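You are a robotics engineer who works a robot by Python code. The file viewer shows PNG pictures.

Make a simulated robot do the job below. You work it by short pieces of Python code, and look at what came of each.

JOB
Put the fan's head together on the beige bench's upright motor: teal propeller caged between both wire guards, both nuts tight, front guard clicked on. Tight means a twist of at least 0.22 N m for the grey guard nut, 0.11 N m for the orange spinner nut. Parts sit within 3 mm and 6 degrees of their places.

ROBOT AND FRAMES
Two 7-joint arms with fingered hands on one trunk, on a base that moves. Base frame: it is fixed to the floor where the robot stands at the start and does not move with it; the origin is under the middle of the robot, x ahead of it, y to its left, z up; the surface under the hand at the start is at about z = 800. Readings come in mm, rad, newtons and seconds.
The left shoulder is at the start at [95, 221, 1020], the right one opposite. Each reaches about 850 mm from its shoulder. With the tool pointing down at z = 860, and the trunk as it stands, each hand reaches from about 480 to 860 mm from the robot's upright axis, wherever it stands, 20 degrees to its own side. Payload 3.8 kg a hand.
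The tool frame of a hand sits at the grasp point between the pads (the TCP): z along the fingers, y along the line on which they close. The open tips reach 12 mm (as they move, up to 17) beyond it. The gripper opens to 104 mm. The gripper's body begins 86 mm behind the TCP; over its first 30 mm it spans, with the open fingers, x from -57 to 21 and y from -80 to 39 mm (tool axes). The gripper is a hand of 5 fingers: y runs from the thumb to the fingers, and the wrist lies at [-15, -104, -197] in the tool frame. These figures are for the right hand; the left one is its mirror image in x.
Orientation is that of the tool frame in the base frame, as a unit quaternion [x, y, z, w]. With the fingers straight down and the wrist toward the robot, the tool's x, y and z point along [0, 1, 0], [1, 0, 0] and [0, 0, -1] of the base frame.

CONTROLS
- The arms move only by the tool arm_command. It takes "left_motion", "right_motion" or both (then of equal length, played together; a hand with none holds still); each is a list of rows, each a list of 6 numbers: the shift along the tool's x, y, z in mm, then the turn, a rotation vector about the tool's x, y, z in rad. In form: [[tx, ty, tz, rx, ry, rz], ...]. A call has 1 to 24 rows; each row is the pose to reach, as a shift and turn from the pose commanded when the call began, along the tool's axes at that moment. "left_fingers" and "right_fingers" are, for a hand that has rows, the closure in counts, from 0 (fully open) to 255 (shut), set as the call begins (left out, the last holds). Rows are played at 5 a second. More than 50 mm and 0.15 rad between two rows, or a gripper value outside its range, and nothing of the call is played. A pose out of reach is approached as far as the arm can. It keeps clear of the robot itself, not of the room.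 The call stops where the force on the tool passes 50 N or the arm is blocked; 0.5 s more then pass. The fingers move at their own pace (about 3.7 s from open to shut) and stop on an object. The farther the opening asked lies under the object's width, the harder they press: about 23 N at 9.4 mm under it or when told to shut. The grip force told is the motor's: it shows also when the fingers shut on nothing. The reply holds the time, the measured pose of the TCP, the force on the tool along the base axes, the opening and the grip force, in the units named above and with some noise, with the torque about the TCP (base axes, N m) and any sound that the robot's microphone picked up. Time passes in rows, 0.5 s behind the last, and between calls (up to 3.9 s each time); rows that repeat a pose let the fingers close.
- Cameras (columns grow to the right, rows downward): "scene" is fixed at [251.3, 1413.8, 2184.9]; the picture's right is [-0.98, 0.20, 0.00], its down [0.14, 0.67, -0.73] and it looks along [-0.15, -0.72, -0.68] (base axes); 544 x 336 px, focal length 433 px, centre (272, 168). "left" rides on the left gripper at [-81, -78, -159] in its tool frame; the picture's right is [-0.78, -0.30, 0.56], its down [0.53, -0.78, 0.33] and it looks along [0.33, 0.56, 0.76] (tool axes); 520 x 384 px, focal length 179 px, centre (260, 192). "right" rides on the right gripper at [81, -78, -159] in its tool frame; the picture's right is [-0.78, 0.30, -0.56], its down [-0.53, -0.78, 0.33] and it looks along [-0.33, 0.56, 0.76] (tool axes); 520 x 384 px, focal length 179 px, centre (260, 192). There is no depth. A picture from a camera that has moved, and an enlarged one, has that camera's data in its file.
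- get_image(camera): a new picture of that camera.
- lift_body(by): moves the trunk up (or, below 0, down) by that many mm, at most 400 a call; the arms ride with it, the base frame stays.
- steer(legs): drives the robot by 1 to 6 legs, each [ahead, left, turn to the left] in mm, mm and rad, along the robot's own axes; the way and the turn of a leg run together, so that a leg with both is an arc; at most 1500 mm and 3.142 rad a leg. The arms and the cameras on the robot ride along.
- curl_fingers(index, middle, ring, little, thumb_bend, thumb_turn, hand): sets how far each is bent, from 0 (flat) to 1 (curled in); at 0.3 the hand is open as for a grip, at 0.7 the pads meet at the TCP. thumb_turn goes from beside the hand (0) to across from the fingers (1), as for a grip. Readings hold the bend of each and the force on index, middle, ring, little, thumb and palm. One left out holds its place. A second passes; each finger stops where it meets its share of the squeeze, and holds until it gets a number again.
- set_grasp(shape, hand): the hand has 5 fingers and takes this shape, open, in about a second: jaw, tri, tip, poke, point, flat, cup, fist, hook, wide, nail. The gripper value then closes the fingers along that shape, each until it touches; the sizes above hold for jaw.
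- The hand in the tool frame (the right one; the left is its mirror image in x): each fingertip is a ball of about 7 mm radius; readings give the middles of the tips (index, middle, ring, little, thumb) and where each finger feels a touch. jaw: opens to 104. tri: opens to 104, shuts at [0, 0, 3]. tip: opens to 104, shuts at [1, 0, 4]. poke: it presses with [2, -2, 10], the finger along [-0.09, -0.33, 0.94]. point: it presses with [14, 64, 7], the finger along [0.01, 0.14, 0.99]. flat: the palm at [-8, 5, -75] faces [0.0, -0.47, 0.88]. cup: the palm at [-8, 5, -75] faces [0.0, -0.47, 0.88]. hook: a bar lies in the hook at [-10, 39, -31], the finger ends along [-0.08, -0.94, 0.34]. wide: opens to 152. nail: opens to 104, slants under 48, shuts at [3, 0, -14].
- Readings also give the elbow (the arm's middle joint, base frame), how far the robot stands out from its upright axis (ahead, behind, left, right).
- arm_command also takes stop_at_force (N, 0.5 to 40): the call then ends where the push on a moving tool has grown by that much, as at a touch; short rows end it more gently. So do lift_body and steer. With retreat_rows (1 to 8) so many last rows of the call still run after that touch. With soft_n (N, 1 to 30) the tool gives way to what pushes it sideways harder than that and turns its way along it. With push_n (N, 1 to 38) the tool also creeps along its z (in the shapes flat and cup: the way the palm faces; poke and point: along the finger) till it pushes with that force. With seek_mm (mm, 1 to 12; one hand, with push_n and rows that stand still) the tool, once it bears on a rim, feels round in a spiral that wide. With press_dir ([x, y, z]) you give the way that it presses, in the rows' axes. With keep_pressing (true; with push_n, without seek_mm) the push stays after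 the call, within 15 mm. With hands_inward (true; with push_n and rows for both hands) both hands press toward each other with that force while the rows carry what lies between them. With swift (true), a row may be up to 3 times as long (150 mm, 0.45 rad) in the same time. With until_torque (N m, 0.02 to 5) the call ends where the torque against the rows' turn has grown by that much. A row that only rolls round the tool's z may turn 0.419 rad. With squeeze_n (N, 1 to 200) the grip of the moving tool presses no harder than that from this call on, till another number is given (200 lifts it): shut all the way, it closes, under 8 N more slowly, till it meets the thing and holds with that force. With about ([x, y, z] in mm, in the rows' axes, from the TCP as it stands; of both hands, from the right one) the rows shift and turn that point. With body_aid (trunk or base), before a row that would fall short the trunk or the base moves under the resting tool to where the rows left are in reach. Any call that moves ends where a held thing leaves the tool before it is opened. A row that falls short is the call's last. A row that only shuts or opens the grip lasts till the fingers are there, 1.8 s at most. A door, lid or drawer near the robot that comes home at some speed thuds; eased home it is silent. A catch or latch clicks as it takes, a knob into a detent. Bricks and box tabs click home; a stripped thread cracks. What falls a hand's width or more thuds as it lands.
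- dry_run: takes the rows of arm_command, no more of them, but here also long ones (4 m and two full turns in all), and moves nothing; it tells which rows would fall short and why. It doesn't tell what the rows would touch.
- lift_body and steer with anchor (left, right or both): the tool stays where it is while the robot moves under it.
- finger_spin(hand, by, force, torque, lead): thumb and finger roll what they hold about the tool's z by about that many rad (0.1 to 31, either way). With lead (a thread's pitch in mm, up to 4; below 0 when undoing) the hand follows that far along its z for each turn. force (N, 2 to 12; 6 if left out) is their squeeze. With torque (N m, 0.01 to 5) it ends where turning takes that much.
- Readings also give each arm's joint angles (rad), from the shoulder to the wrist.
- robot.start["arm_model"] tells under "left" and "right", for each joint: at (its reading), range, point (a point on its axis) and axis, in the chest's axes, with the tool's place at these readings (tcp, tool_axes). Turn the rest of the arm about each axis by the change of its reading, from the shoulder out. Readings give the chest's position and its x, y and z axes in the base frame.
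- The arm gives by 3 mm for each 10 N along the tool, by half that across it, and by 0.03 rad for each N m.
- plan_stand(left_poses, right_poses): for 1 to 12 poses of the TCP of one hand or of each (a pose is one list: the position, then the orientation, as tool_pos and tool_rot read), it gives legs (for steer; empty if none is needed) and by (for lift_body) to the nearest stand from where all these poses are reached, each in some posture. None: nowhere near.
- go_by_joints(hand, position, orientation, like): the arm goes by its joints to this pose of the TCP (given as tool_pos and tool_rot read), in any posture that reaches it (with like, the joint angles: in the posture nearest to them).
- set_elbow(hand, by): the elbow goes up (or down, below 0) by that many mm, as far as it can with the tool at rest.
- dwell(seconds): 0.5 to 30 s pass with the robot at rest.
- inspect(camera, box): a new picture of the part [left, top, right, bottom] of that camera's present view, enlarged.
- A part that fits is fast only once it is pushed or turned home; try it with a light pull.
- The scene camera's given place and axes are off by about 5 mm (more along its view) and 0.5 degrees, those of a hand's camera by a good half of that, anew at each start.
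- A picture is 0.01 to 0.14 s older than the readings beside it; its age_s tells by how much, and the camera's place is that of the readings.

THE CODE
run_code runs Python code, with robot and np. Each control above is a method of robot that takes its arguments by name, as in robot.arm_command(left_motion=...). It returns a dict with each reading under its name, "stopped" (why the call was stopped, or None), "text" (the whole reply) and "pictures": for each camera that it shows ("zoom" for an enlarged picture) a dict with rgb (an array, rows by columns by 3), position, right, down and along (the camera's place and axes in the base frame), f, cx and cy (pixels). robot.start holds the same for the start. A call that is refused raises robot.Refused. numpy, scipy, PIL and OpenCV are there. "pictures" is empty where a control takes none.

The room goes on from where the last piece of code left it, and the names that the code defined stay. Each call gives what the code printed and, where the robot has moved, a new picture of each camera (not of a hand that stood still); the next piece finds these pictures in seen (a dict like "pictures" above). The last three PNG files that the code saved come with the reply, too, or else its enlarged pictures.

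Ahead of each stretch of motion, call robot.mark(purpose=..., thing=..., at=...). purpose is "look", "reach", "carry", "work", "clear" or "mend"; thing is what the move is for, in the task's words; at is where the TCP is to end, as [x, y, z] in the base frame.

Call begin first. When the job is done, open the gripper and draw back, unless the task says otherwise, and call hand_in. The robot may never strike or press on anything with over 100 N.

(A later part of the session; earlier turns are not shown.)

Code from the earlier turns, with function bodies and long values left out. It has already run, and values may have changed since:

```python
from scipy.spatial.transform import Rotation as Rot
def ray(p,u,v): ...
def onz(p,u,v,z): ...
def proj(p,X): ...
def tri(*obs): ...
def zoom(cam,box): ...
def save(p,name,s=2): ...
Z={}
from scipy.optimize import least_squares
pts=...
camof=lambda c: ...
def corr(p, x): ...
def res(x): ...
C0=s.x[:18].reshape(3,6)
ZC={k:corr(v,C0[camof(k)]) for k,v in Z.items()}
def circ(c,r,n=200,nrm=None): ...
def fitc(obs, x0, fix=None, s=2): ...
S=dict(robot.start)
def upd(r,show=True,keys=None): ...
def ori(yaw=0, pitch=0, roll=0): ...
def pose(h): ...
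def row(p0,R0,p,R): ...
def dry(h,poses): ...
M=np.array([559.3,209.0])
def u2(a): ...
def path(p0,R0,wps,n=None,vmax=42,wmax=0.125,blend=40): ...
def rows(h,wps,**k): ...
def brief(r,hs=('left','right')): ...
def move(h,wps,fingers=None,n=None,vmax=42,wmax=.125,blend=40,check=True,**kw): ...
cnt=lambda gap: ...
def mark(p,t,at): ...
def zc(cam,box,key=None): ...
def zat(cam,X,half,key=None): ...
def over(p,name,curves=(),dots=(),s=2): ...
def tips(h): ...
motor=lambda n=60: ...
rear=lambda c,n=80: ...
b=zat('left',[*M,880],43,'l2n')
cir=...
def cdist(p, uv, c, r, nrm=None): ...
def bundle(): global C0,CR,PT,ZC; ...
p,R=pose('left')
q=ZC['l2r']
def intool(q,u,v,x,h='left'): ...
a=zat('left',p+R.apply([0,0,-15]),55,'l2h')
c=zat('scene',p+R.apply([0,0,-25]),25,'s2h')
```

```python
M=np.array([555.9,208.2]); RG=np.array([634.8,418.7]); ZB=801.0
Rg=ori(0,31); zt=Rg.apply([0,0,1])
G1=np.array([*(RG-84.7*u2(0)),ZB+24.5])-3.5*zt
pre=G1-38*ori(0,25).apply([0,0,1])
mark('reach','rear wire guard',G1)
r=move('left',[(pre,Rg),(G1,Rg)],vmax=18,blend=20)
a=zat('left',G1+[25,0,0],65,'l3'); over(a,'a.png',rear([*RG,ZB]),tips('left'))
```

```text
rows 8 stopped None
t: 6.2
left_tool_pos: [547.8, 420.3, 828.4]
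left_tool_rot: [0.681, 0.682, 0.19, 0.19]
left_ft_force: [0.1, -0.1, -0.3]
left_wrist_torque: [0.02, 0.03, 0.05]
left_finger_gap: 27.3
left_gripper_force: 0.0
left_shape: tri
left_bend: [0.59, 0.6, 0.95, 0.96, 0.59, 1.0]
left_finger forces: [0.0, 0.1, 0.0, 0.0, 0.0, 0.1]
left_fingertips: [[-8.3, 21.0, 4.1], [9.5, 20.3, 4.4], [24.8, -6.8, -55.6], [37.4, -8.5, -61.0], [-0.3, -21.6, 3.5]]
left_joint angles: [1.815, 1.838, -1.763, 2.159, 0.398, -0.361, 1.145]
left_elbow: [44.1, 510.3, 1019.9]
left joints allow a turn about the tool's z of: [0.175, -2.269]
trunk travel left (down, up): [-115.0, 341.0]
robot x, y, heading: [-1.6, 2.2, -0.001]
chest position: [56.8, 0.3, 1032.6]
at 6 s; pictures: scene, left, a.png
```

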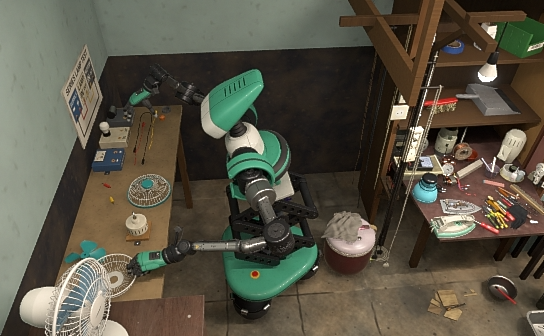

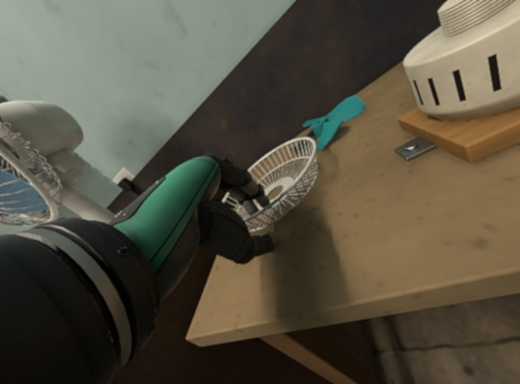

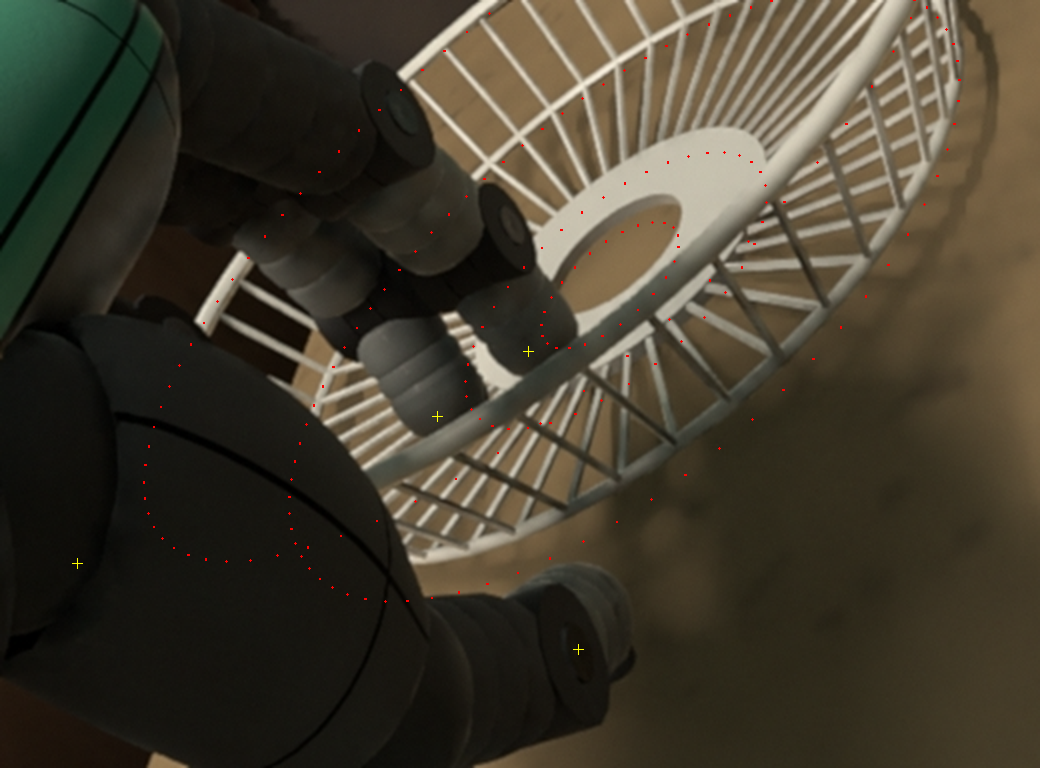

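```python
a=zat('left',[620,419,820],58,'l3'); over(a,'a.png')
b=zat('left',[620,280,815],110,'l3p'); over(b,'b.png',[circ(CR['hub'][:3],16,20)]+motor(),[PT[k] for k in('brL1','brL2','bd++','bd-+','prop')])
c=zoom('scene',[55,232,165,300]); Z['s3']=c; c=ZC['s3']=corr(c,C0[0]); over(c,'c.png',rear([*RG,ZB]),tips('left'))
print(Z['l3']['position'],S['left_tool_pos'])
for k in('l3','l3p'):
    p,R=pose('left'); print(R.inv().apply(Z[k]['position']-p),R.inv().apply(Z[k]['along']))
```

```text
[401.  335.8 924.9] [547.8, 420.3, 828.4]
[ -84.34  -75.81 -158.56] [0.33 0.56 0.76]
[ -84.34  -75.81 -158.56] [0.33 0.56 0.76]
at 6 s; pictures: a.png, b.png, c.png
```

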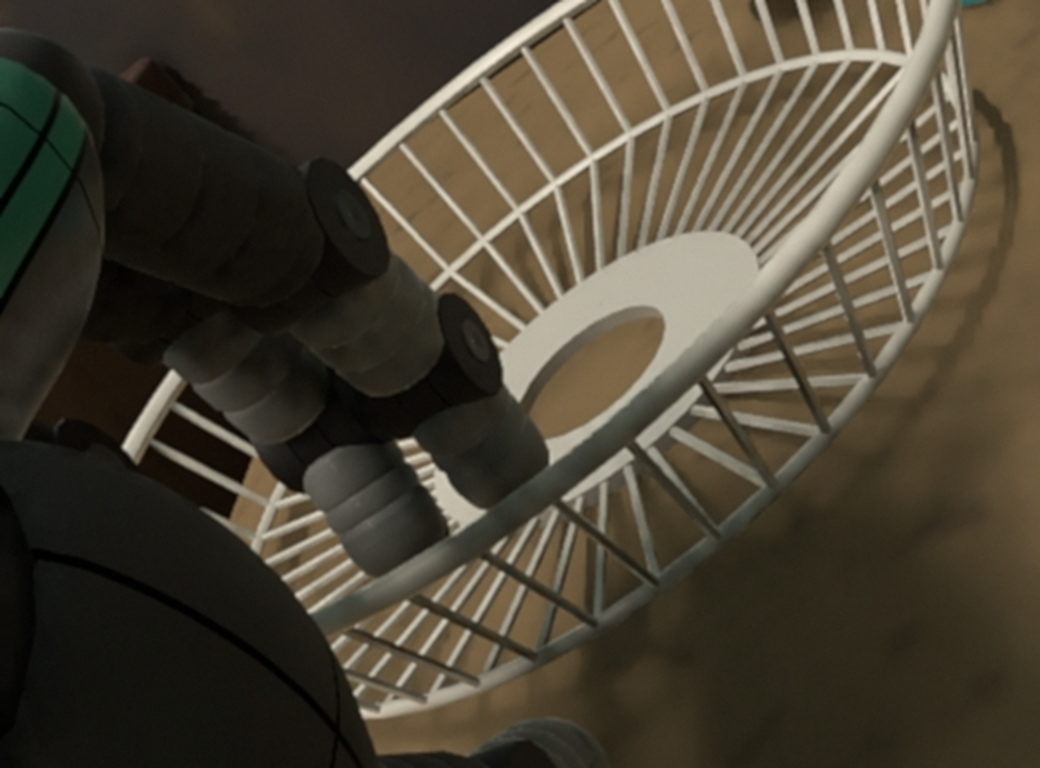

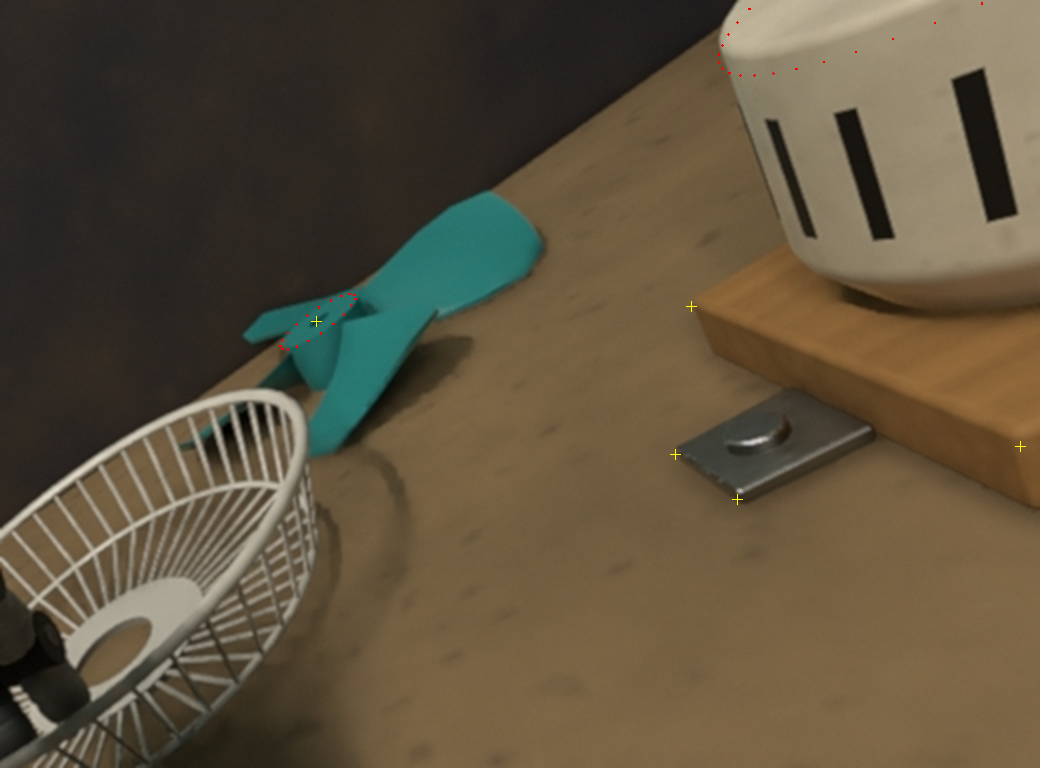

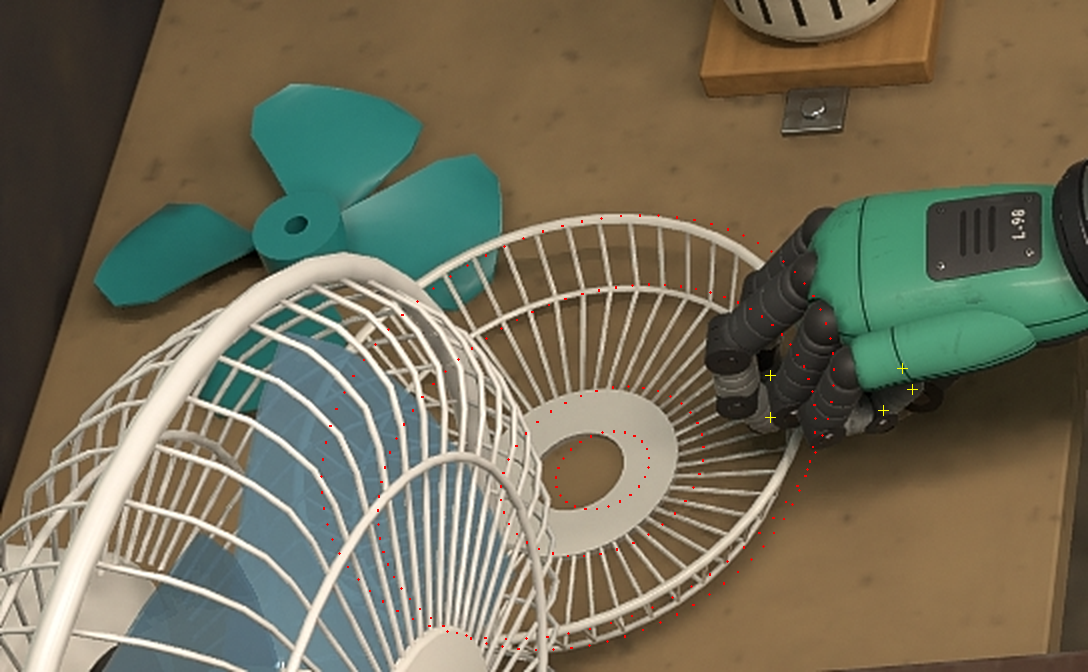

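```python
g=robot.get_image(camera='left'); print(g['text'], g.keys()); print({k:v for k,v in g['pictures']['left'].items() if k!='rgb'})
for k in('lm','l2r','l3'):
    print(k,Z[k]['position'],Z[k]['right'],Z[k]['down'],Z[k]['along'])
def fitpose(obs,c0,tilt=True):
    # obs: list of (pic, height over base, radius, pts at 2x); returns base centre, normal
    def f(x):
        n=np.array([x[3],x[4],1.]);n/=np.linalg.norm(n); r=[]
        for p,hh,rad,uv in obs: r+=list(cdist(p,np.array(uv)/2,x[:3]+n*hh,rad,n))
        if not tilt: r+=[x[3]*1e4,x[4]*1e4]
        return np.array(r)
    o=least_squares(f,[*c0,0,0][:5] if len(c0)==3 else c0,x_scale=[1,1,1,.01,.01],diff_step=None); x=o.x
    n=np.array([x[3],x[4],1.]);n/=np.linalg.norm(n)
    print('centre',x[:3],'tilt deg',np.degrees(x[3:]),'rms px',np.sqrt(np.mean(o.fun**2)).round(2)); return x[:3],n
ob=[(ZC['l3'],36.6,89.9,[(135,445),(175,380),(390,135),(480,65),(570,5),(938,20),(895,120),(800,255),(700,365),(560,480),(420,570),(330,615)]),
(ZC['l3'],9.3,77.8,[(450,272),(555,185),(700,97),(850,55),(968,200),(905,325),(825,435),(715,540),(600,620),(480,685)]),
(ZC['l3'],3.4,36,[(530,325),(620,258),(710,231),(757,262),(640,455),(575,497)]),
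(ZC['l3'],3.4,16.6,[(530,387),(575,335),(635,306),(664,325),(640,378)])]
fitpose(ob,[643,418,801]); fitpose(ob,[643,418,801],False)
ob2=[(ZC['s3'],36.6,89.9,[(430,280),(520,233),(620,217),(740,250),(795,445),(750,525),(680,590),(570,634)]),(ZC['s3'],3.4,16.6,[(590,433),(624,460),(600,500),(565,510)])]
fitpose(ob+ob2,[643,418,801])
```

```text
taken dict_keys(['stopped', 'text', 'taken', 'pictures'])
{'position': array([401. , 335.8, 924.9]), 'right': array([ 0.04, -0.77, -0.63]), 'down': array([-0.49,  0.54, -0.68]), 'along': array([ 0.87,  0.34, -0.36]), 'f': 178.6, 'cx': 260.0, 'cy': 192.0, 'age_s': 0.043}
lm [ 486.5  139.5 1271.1] [-0.3  -0.78 -0.56] [-0.78  0.53 -0.33] [ 0.56  0.33 -0.76]
l2r [319.4 341.9 965.5] [ 0.04 -0.77 -0.63] [-0.48  0.54 -0.69] [ 0.88  0.33 -0.35]
l3 [401.  335.8 924.9] [ 0.04 -0.77 -0.63] [-0.49  0.54 -0.68] [ 0.87  0.34 -0.36]
centre [643.69 416.7  801.1 ] tilt deg [ 0.02 -0.26] rms px 1.27
centre [643.34 416.47 801.23] tilt deg [ 0. -0.] rms px 1.3
centre [643.94 417.14 800.86] tilt deg [-0.06 -0.13] rms px 1.66
at 6 s; pictures: none, as the robot has not moved
```

```python
MOUNT={}
for h,sx in(('left',-1),('right',1)):
    p=robot.start['pictures'][h]; Rc=Rot.from_matrix(np.array([p['right'],p['down'],p['along']]).T)
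    MOUNT[h]=(np.array([81.4*sx,-78.4,-158.7]),Rot.from_quat(robot.start[h+'_tool_rot']).inv()*Rc)
print(MOUNT['left'][1].as_matrix().round(4).tolist(),MOUNT['right'][1].as_matrix().round(4).tolist())
def campose(h):
    p=robot.get_image(camera=h)['pictures'][h]; Rc=Rot.from_matrix(np.array([p['right'],p['down'],p['along']]).T)
    R=Rc*MOUNT[h][1].inv(); return p['position']-R.apply(MOUNT[h][0]),R
def sync(h):
    p,R=campose(h); S[h+'_tool_pos']=p; S[h+'_tool_rot']=R.as_quat(); return p,R
print(sync('left')[0])
RG=np.array([643.8,416.9])
G1=np.array([*(RG-84.7*u2(0)),ZB+24.5])-3.5*zt
mark('reach','rear wire guard',G1)
rr=rows('left',[(G1,Rg)],n=3); rr+=[rr[-1]]*3
r=upd(robot.arm_command(left_motion=rr,left_fingers=255),False); brief(r,('left',))
print(campose('left')[0])
a=zc('left',[215,125,345,240],'l4'); over(a,'a.png',rear([*RG,ZB]),tips('left'))
```

```text
[[-0.7771, 0.5335, 0.3338], [-0.2959, -0.7779, 0.5543], [0.5554, 0.332, 0.7624]] [[-0.7767, -0.534, -0.3339], [0.2949, -0.7769, 0.5563], [-0.5565, 0.3336, 0.7609]]
[550.11 417.7  829.94]
t: 7.8
left_tool_pos: [554.6, 418.0, 827.6]
left_tool_rot: [0.68, 0.683, 0.186, 0.191]
left_ft_force: [-0.1, 0.6, 0.6]
left_mean force: [0.12, 0.0, 0.25]
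left_wrist_torque: [0.0, 0.01, -0.02]
left_finger_gap: 0.2
left_gripper_force: 20.4
left_shape: tri
left_bend: [0.7, 0.71, 0.95, 0.97, 0.71, 1.0]
left_finger forces: [2.8, 4.4, 0.0, 0.0, 6.7, 0.0]
left_fingertips: [[-8.1, 5.9, 2.3], [9.3, 4.0, 4.0], [24.5, -6.4, -56.3], [36.1, -8.9, -63.4], [-1.1, -7.2, 2.6]]
left_touch: [[-9.1, 0.6, 3.0], [9.0, 0.5, 4.3], -, -, [-0.5, -2.2, 3.3]]
left_joint angles: [1.815, 1.815, -1.763, 2.14, 0.403, -0.361, 1.152]
left_elbow: [52.4, 509.5, 1017.9]
left joints allow a turn about the tool's z of: [0.175, -2.269]
trunk travel left (down, up): [-115.0, 341.0]
robot x, y, heading: [-1.6, 2.2, -0.001]
chest position: [56.8, 0.2, 1032.6]
[555.3  418.34 828.44]
at 8 s; pictures: scene, left, a.png
```

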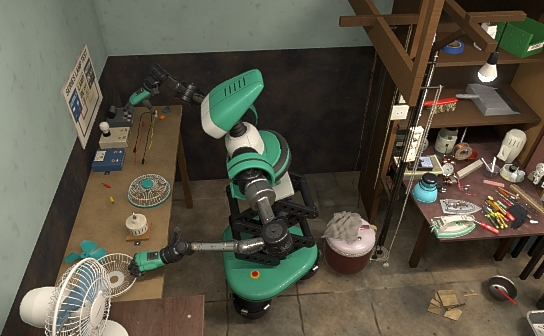

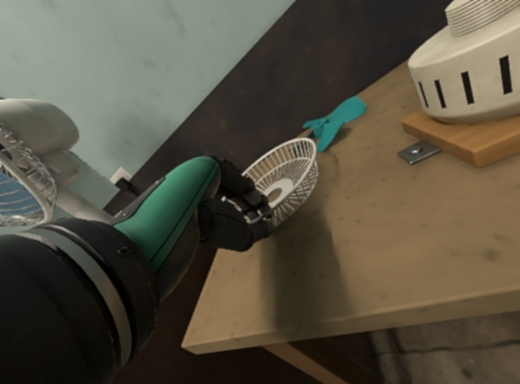

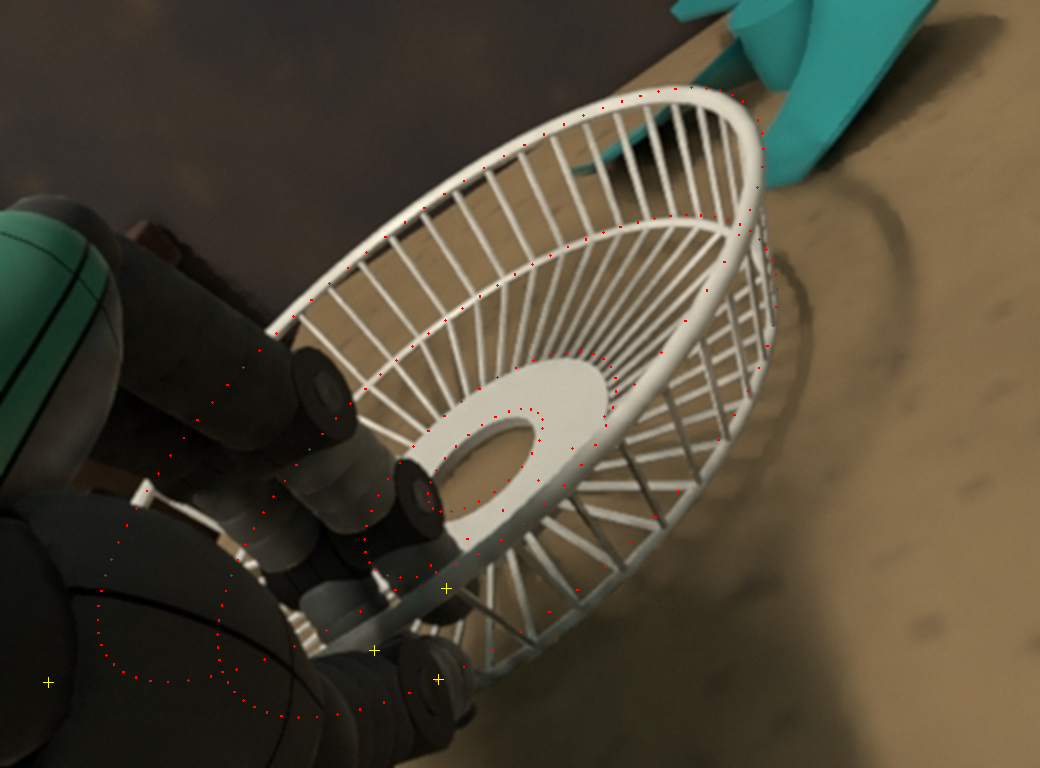

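```python
CMD={'left':(np.array([555.3,418.0,827.4]),Rg),'right':(np.array(robot.start['right_tool_pos'],float),ori(0))}
def rows(h,wps,**k):
    p0,R0=CMD[h]; return [row(p0,R0,p,R) for p,R in path(p0,R0,wps,**k)]
def play(mot,fingers={},show=True,**kw):
    a={h+'_motion':rr for h,rr in mot.items()}
    for h,f in fingers.items():
        if f is not None: a[h+'_fingers']=int(f)
    r=upd(robot.arm_command(**a,**kw),False)
    for h,rr in mot.items():
        if r['stopped'] or any(k in kw for k in('push_n','soft_n')): CMD[h]=pose(h)
        else:
            p0,R0=CMD[h]; CMD[h]=(p0+R0.apply(rr[-1][:3]),R0*Rot.from_rotvec(rr[-1][3:]))
    if show:
        print('rows',len(rr),'stopped',r['stopped']); brief(r,tuple(mot))
        for h in mot: print(h,'meas-cmd',pose(h)[0]-CMD[h][0],np.degrees((pose(h)[1]*CMD[h][1].inv()).as_rotvec()))
    return r
def chk(mot):
    d=robot.dry_run(**{h+'_motion':rr for h,rr in mot.items()})
    if 'every row is in reach' not in d['text']: print(d['text']); raise RuntimeError('reach')
def move(h,wps,fingers=None,n=None,vmax=42,wmax=.125,blend=40,check=True,hold=0,**kw):
    rr=rows(h,wps,n=n,vmax=vmax,wmax=wmax,blend=blend); rr+=[rr[-1]]*hold; assert len(rr)<=24,len(rr)
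    if check: chk({h:rr})
    return play({h:rr},{h:fingers},**kw)
mark('carry','rear wire guard',[*(M-86*u2(-40)),898])
r=move('left',[(CMD['left'][0]+[0,0,45],Rg)],n=5)
a=zc('left',[215,125,345,240],'l5'); over(a,'a.png',rear([*RG,ZB+45]),tips('left'))
c=zc('scene',[75,232,185,300],'s5'); over(c,'c.png',rear([*RG,ZB+45]))
```

```text
rows 5 stopped None
t: 9.4
left_tool_pos: [557.0, 418.5, 873.3]
left_tool_rot: [0.68, 0.683, 0.186, 0.191]
left_ft_force: [-0.3, 0.3, -0.4]
left_wrist_torque: [-0.02, 0.02, 0.02]
left_finger_gap: 0.0
left_gripper_force: 23.1
left_shape: tri
left_bend: [0.7, 0.71, 1.0, 1.0, 0.69, 1.0]
left_finger forces: [10.1, 10.2, 0.0, 0.1, 20.4, 0.1]
left_fingertips: [[-5.7, 7.5, 3.6], [8.4, 3.1, 3.5], [24.6, -5.1, -64.9], [37.0, -5.0, -70.7], [0.1, -5.8, 1.7]]
left_touch: [[-7.1, 4.4, 0.5], [9.3, -1.1, 1.8], -, -, [0.6, -1.6, 3.1]]
left_joint angles: [1.778, 1.838, -1.587, 2.164, 0.719, -0.422, 0.901]
left_elbow: [47.9, 510.9, 1026.6]
left joints allow a turn about the tool's z of: [0.0, -2.443]
trunk travel left (down, up): [-115.0, 341.0]
robot x, y, heading: [-1.6, 2.2, -0.001]
chest position: [57.2, 0.3, 1032.0]
left meas-cmd [1.7 0.5 0.9] [-0.46  0.08  0.13]
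at 9 s; pictures: scene, left, a.png, c.png
```

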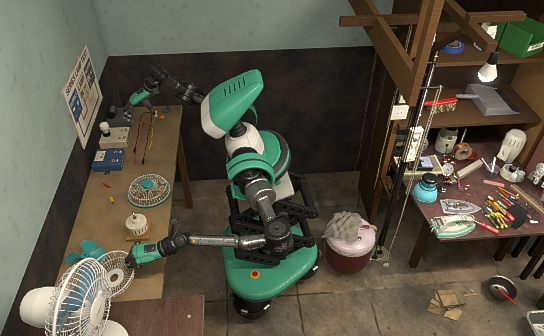

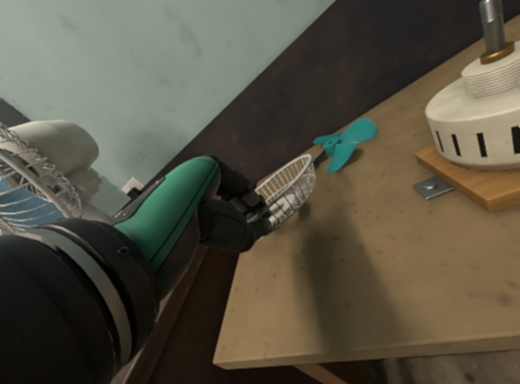

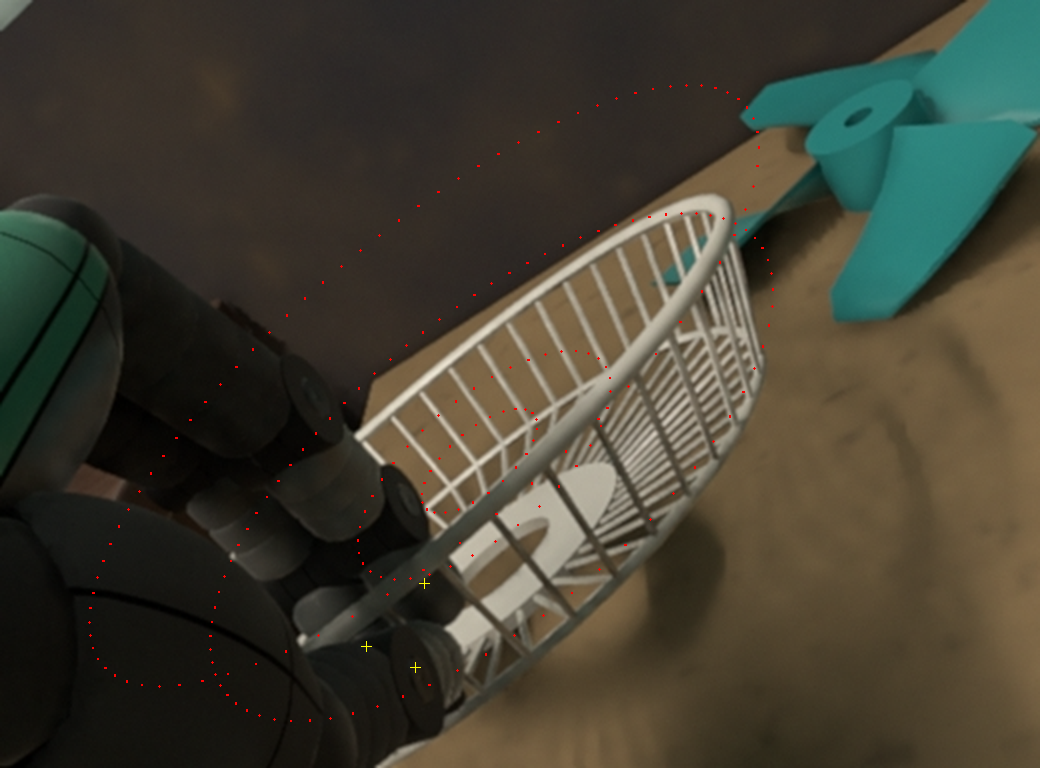

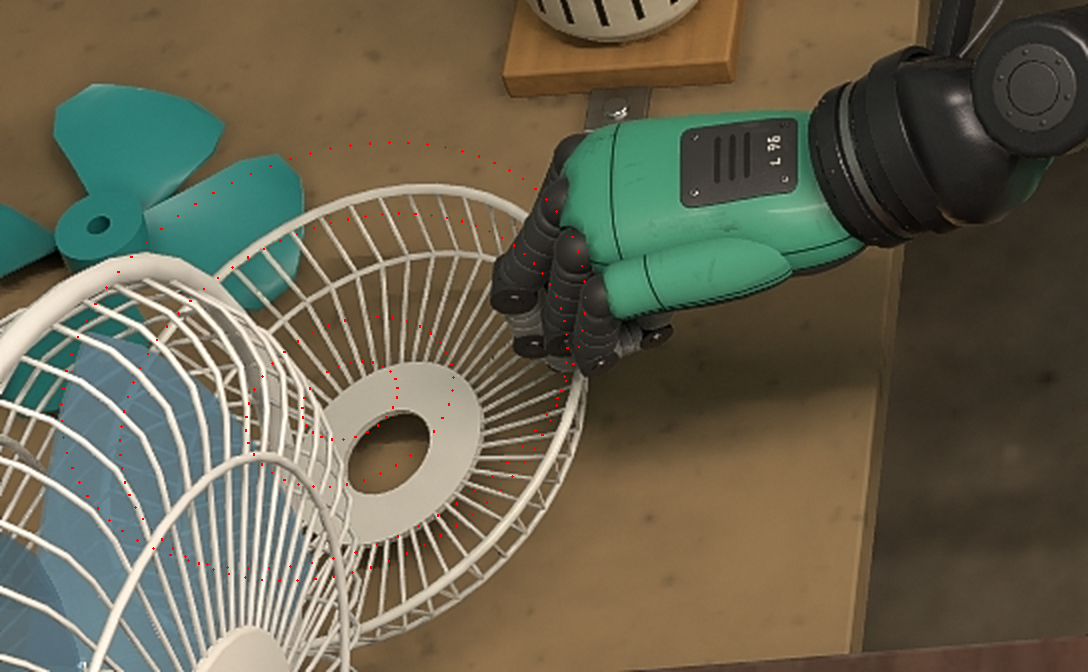

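```python
ob=[(ZC['l5'],36.6,89.9,[(365,431),(470,343),(590,257),(700,204),(721,225),(680,305),(600,400),(500,497),(400,578),(330,632)]),
(ZC['l5'],9.3,77.8,[(435,503),(500,446),(560,405),(760,370),(742,422),(690,498),(615,578),(530,655),(480,697)]),
(ZC['l5'],3.4,36,[(590,463),(616,480),(585,535),(500,618)]),
(ZC['s5'],36.6,89.9,[(225,272),(310,214),(420,188),(510,212),(581,400),(545,490),(480,565),(390,622)]),(ZC['s5'],3.4,16.6,[(405,411),(431,440),(410,477),(372,494),(348,465)])]
c,n=fitpose(ob,[640,420,825,.25,0])
print('lowest',circ(c+n*9.3,78,100,n)[:,2].min()-1.5,circ(c,36,100,n)[:,2].min(),circ(c+n*36.6,90,100,n)[:,2].min())
p,R=campose('left'); print(p,R.inv().apply(c-p),R.inv().apply(n))
```

```text
centre [632.59 427.49 825.01] tilt deg [13.43  4.78] rms px 1.62
lowest 813.7113750644621 816.321781985986 838.80822541293
[557.15 417.78 872.29] [ 9.76 40.57 79.24] [ 0.07  0.69 -0.72]
at 9 s; pictures: none, as the robot has not moved
```

```python
gc,gn=R.inv().apply(c-p),R.inv().apply(n)
def level(Rt,nt):
    nb=Rt.apply(nt); ax=np.cross(nb,[0,0,1]); return Rot.from_rotvec(ax/np.linalg.norm(ax)*np.arccos(nb[2]))*Rt
Rl=level(Rg,gn); Rz=lambda a:Rot.from_euler('z',a,degrees=True)
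def hold(cen,Rt,off): return (np.array(cen,float)-Rt.apply(off),Rt)
w=[hold([620,390,935],Rz(-10)*Rl,gc),hold([585,290,962],Rz(-32)*Rl,gc),hold([*M,948],Rz(-45)*Rl,gc)]
print([x[0] for x in w])
r=move('left',w,vmax=26,wmax=.08,blend=50)
a=zc('left',[215,130,345,280],'l6'); c6=zat('scene',[*M,930],42,'s6')
p,R=campose('left'); cc=p+R.apply(gc); print(cc)
motor=lambda n=60:[circ([*M,871],40,n),circ([*M,887.8],16.1,n//2),circ([*M,893.2],7,16),circ([*M,926.7],3.3,10)]
over(a,'a.png',rear(cc)+motor()); over(c6,'c.png',rear(cc)+motor())
```

```text
[array([534.94, 392.2 , 962.94]), array([506.96, 323.9 , 989.94]), array([487.49, 258.79, 975.94])]
rows 14 stopped None
t: 12.7
left_tool_pos: [489.4, 259.4, 977.6]
left_tool_rot: [0.859, 0.347, 0.178, 0.334]
left_ft_force: [-0.6, -0.6, -1.0]
left_wrist_torque: [0.03, 0.08, 0.01]
left_finger_gap: 0.4
left_gripper_force: 23.1
left_shape: tri
left_bend: [0.7, 0.71, 1.0, 1.0, 0.69, 1.0]
left_finger forces: [10.3, 9.9, 0.1, 0.0, 20.9, 0.1]
left_fingertips: [[-5.9, 6.3, 3.5], [9.5, 2.8, 4.1], [25.3, -3.9, -64.9], [37.0, -5.0, -70.7], [0.9, -5.8, 1.9]]
left_touch: [[-7.1, 3.0, 1.0], [9.3, -0.3, 1.8], -, -, [1.6, -1.8, 2.7]]
left_joint angles: [0.773, 2.21, -0.675, 2.271, 0.827, 0.555, 0.913]
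left_elbow: [45.2, 467.4, 1171.9]
left joints allow a turn about the tool's z of: [4.363, -0.524]
trunk travel left (down, up): [-115.0, 341.0]
robot x, y, heading: [-1.6, 2.2, -0.001]
chest position: [57.1, 0.3, 1032.0]
left meas-cmd [1.91 0.61 1.66] [-0.2  -0.13  0.21]
[557.17 209.73 951.24]
at 13 s; pictures: scene, left, a.png, c.png
```

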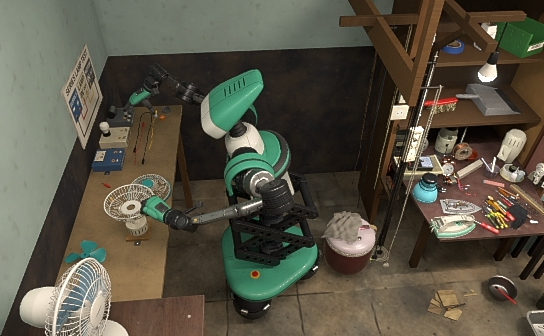

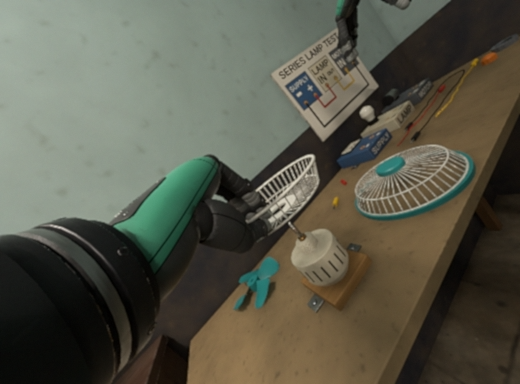

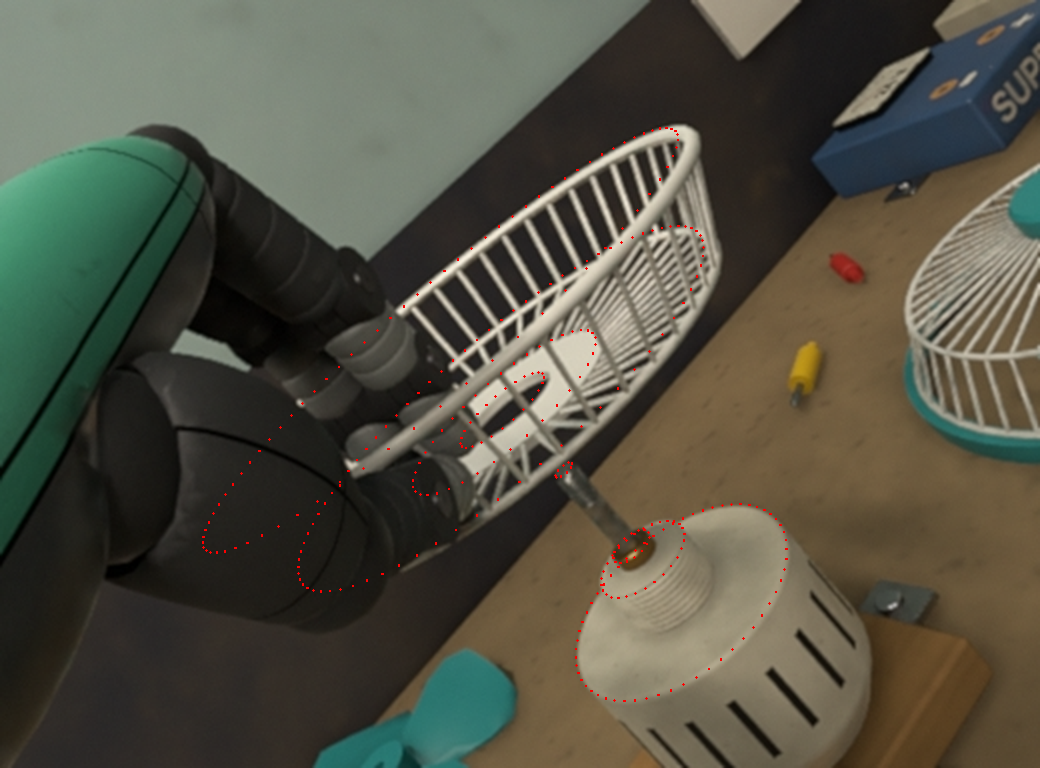

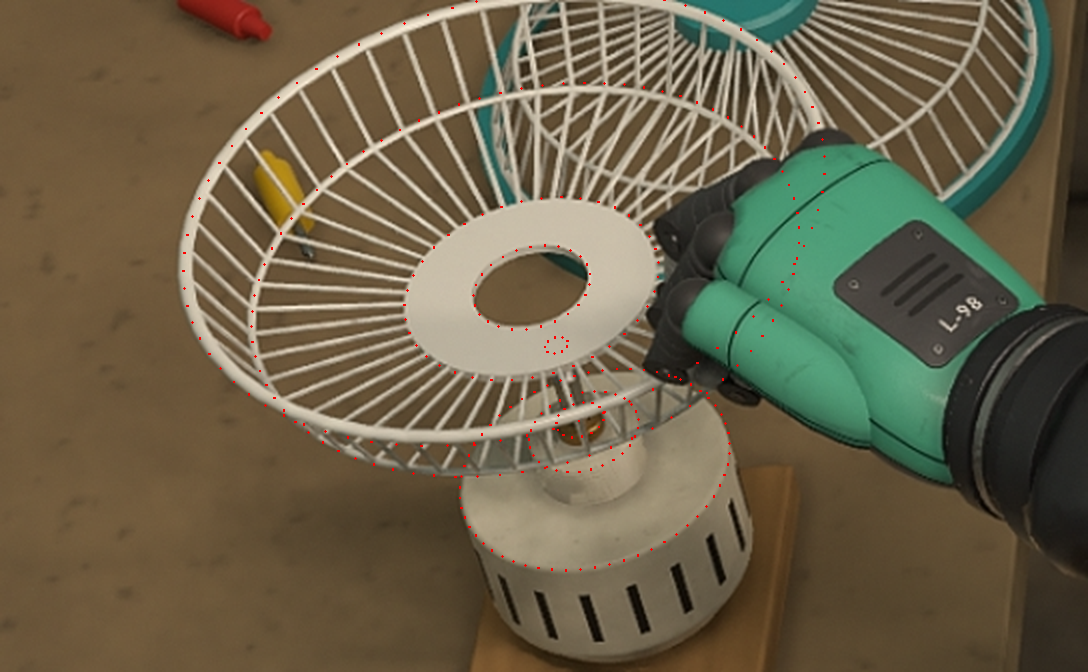

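```python
zat('left',[517,-15,830],70,'l6f'); zat('left',[440,-600,810],43,'l6n'); zat('left',[*M,870],50,'l6m')
p0,R0=CMD['left']
r=move('left',[(p0+[-1.2,-1.3,-58.5],R0)],n=6)
a=zc('left',[235,145,335,250],'l7'); c7=zat('scene',[*M,900],30,'s7')
p,R=campose('left'); cc=p+R.apply(gc); print(cc)
over(a,'a.png',rear(cc)+motor()); over(c7,'c.png',rear(cc)+motor())
over(ZC['l6f'],'b.png',[circ(CR[k][:3],CR[k][3],60) for k in('boss','fmid','frim')])
```

```text
rows 6 stopped None
t: 14.4
left_tool_pos: [486.6, 259.5, 919.1]
left_tool_rot: [0.858, 0.346, 0.178, 0.334]
left_ft_force: [0.4, 0.4, -0.5]
left_wrist_torque: [0.02, 0.04, 0.01]
left_finger_gap: 0.2
left_gripper_force: 23.0
left_shape: tri
left_bend: [0.71, 0.71, 1.0, 1.0, 0.69, 1.0]
left_finger forces: [10.2, 12.0, 0.0, 0.0, 22.3, 0.1]
left_fingertips: [[-10.7, 5.8, 3.1], [9.2, 4.3, 3.9], [25.3, -3.9, -64.9], [37.0, -5.0, -70.7], [0.9, -5.8, 1.9]]
left_touch: [[-9.6, 1.1, 1.2], [9.6, -0.6, 2.6], -, -, [1.7, -1.8, 3.5]]
left_joint angles: [0.782, 2.073, -0.817, 2.278, 0.822, 0.517, 0.724]
left_elbow: [58.7, 486.0, 1135.9]
left joints allow a turn about the tool's z of: [4.014, -0.349]
trunk travel left (down, up): [-115.0, 341.0]
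robot x, y, heading: [-1.6, 2.2, -0.001]
chest position: [57.2, 0.3, 1032.0]
left meas-cmd [0.31 2.01 1.66] [-0.22 -0.19  0.15]
[557.37 208.69 891.93]
at 14 s; pictures: scene, left, a.png, c.png, b.png
```

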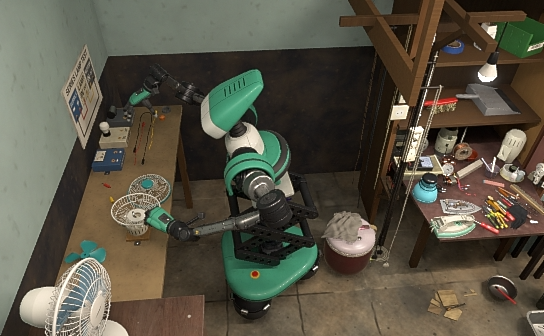

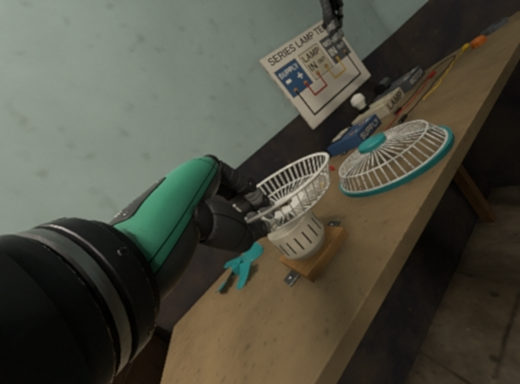

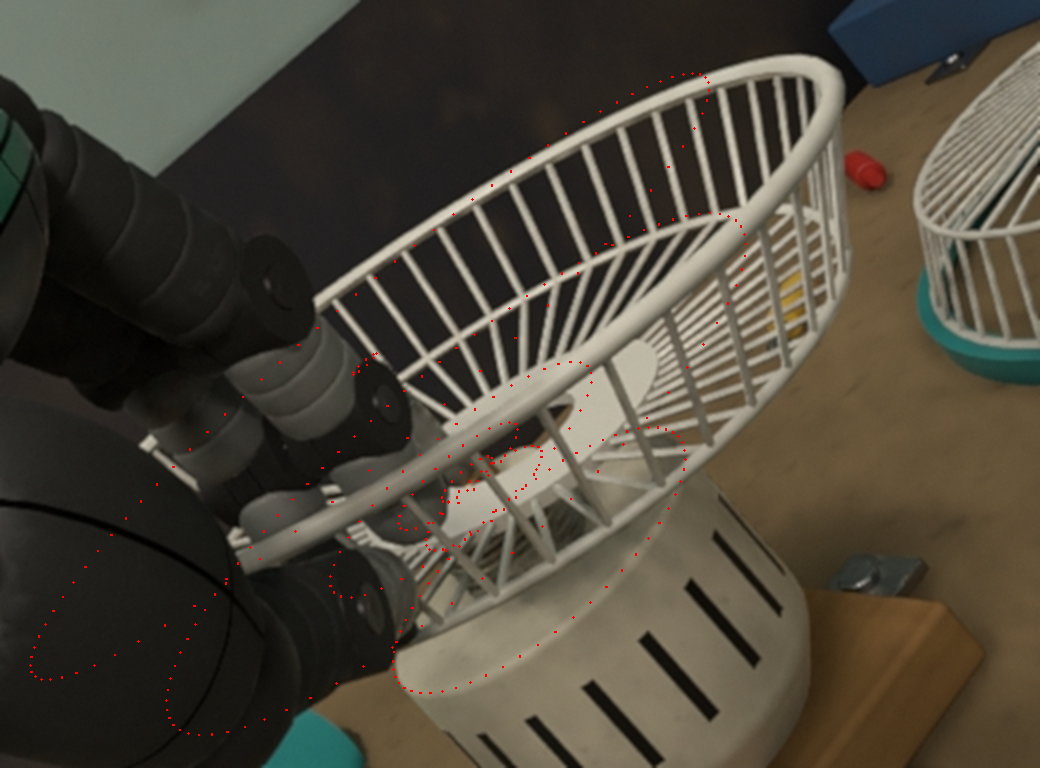

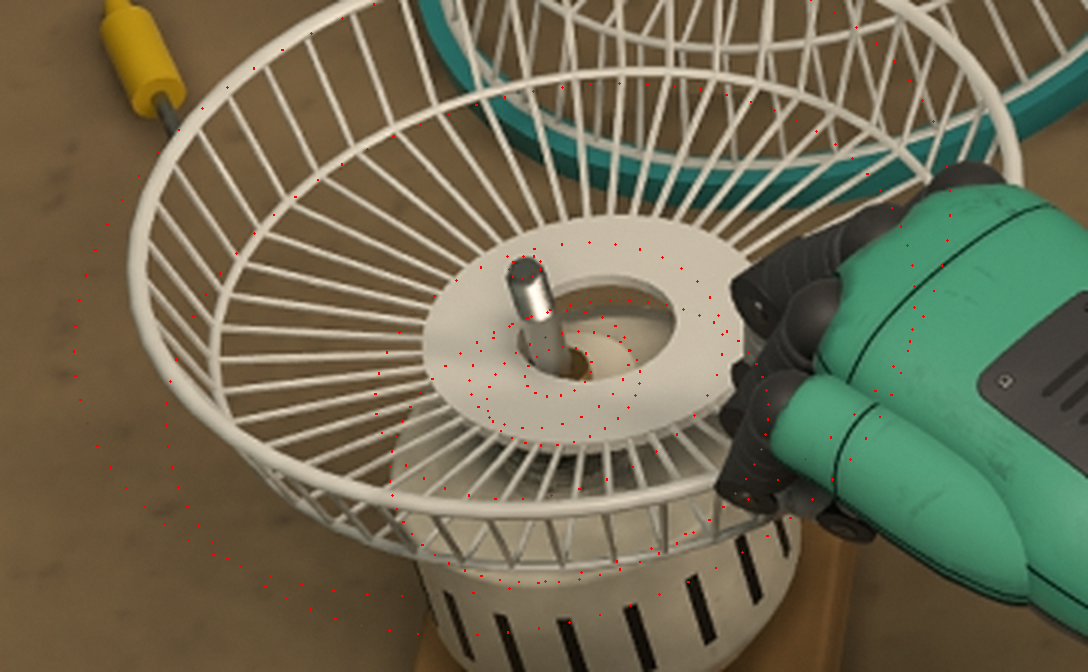

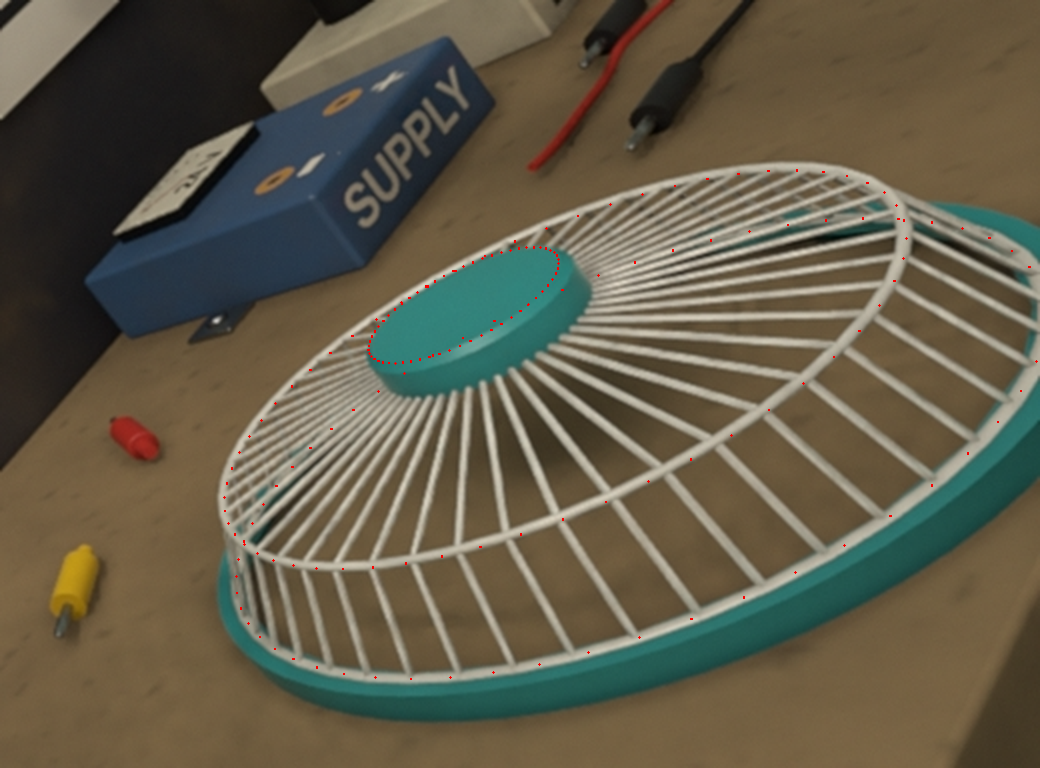

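```python
ob=[(ZC['l7'],36.6,89.9,[(325,297),(440,222),(585,138),(720,80),(800,66),(829,100),(780,185),(690,275),(570,370),(440,457),(300,533)]),
(ZC['l7'],9.3,77.8,[(410,372),(490,315),(590,257),(690,224),(848,270),(790,372),(712,450),(610,528),(500,597),(440,628)]),
(ZC['s7'],36.6,89.9,[(340,12),(230,85),(155,190),(138,280),(185,392),(300,470),(420,502),(560,509),(690,492),(1010,150),(970,65),(915,15)]),
(ZC['s7'],9.3,77.8,[(620,73),(440,107),(300,190),(222,300),(780,90),(890,145),(520,565),(700,541)]),
(ZC['s7'],3.4,16.6,[(610,275),(677,318),(640,367),(585,381),(540,372),(518,342)])]
c,n=fitpose(ob,[548,200,892,0,-.1])
gc,gn=R.inv().apply(c-p),R.inv().apply(n); print(gc,gn)
```

```text
centre [548.11 199.17 891.34] tilt deg [-5.99 -4.89] rms px 1.2
[-3.53 40.87 78.97] [-0.06  0.69 -0.72]
at 14 s; pictures: none, as the robot has not moved
```

```python
def relmove(h,p,R,pt,Rt):
    # commanded target that takes the measured pose (p,R) to (pt,Rt)
    p0,R0=CMD[h]; return (p0+(pt-p),Rt*R.inv()*R0)
Rt=level(R,gn); pt=hold([*M,891.0],Rt,gc)[0]
print(pt-p)
r=move('left',[relmove('left',p,R,pt,Rt)],n=4)
a=zc('left',[235,145,345,250],'l8'); c7=zat('scene',[*M,905],32,'s8')
p,R=campose('left'); cc=p+R.apply(gc); print(cc)
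over(a,'a.png',rear(cc)+motor()); over(c7,'c.png',rear(cc)+motor())
```

```text
[10.73 11.44  0.48]
rows 4 stopped None
t: 15.5
left_tool_pos: [497.1, 271.3, 917.8]
left_tool_rot: [0.85, 0.373, 0.117, 0.353]
left_ft_force: [0.5, 0.1, 0.5]
left_wrist_torque: [0.02, 0.06, -0.02]
left_finger_gap: 0.2
left_gripper_force: 22.6
left_shape: tri
left_bend: [0.71, 0.7, 1.0, 1.0, 0.69, 1.0]
left_finger forces: [9.5, 11.5, 0.1, 0.0, 21.4, 0.0]
left_fingertips: [[-10.2, 3.4, 3.5], [7.6, 3.9, 3.2], [25.3, -3.9, -64.9], [37.0, -5.0, -70.7], [0.4, -6.8, 1.7]]
left_touch: [[-10.2, 0.0, 1.2], [8.7, 0.2, 2.9], -, -, [0.2, -1.3, 4.4]]
left_joint angles: [0.63, 2.077, -0.702, 2.18, 0.796, 0.585, 0.915]
left_elbow: [75.9, 487.6, 1145.8]
left joints allow a turn about the tool's z of: [4.538, -0.524]
trunk travel left (down, up): [-115.0, 341.0]
robot x, y, heading: [-1.6, 2.2, -0.001]
chest position: [56.8, -0.4, 1032.2]
left meas-cmd [ 0.08  2.38 -0.13] [-0.48  0.01  0.45]
[555.13 208.16 888.79]
at 16 s; pictures: scene, left, a.png, c.png
```

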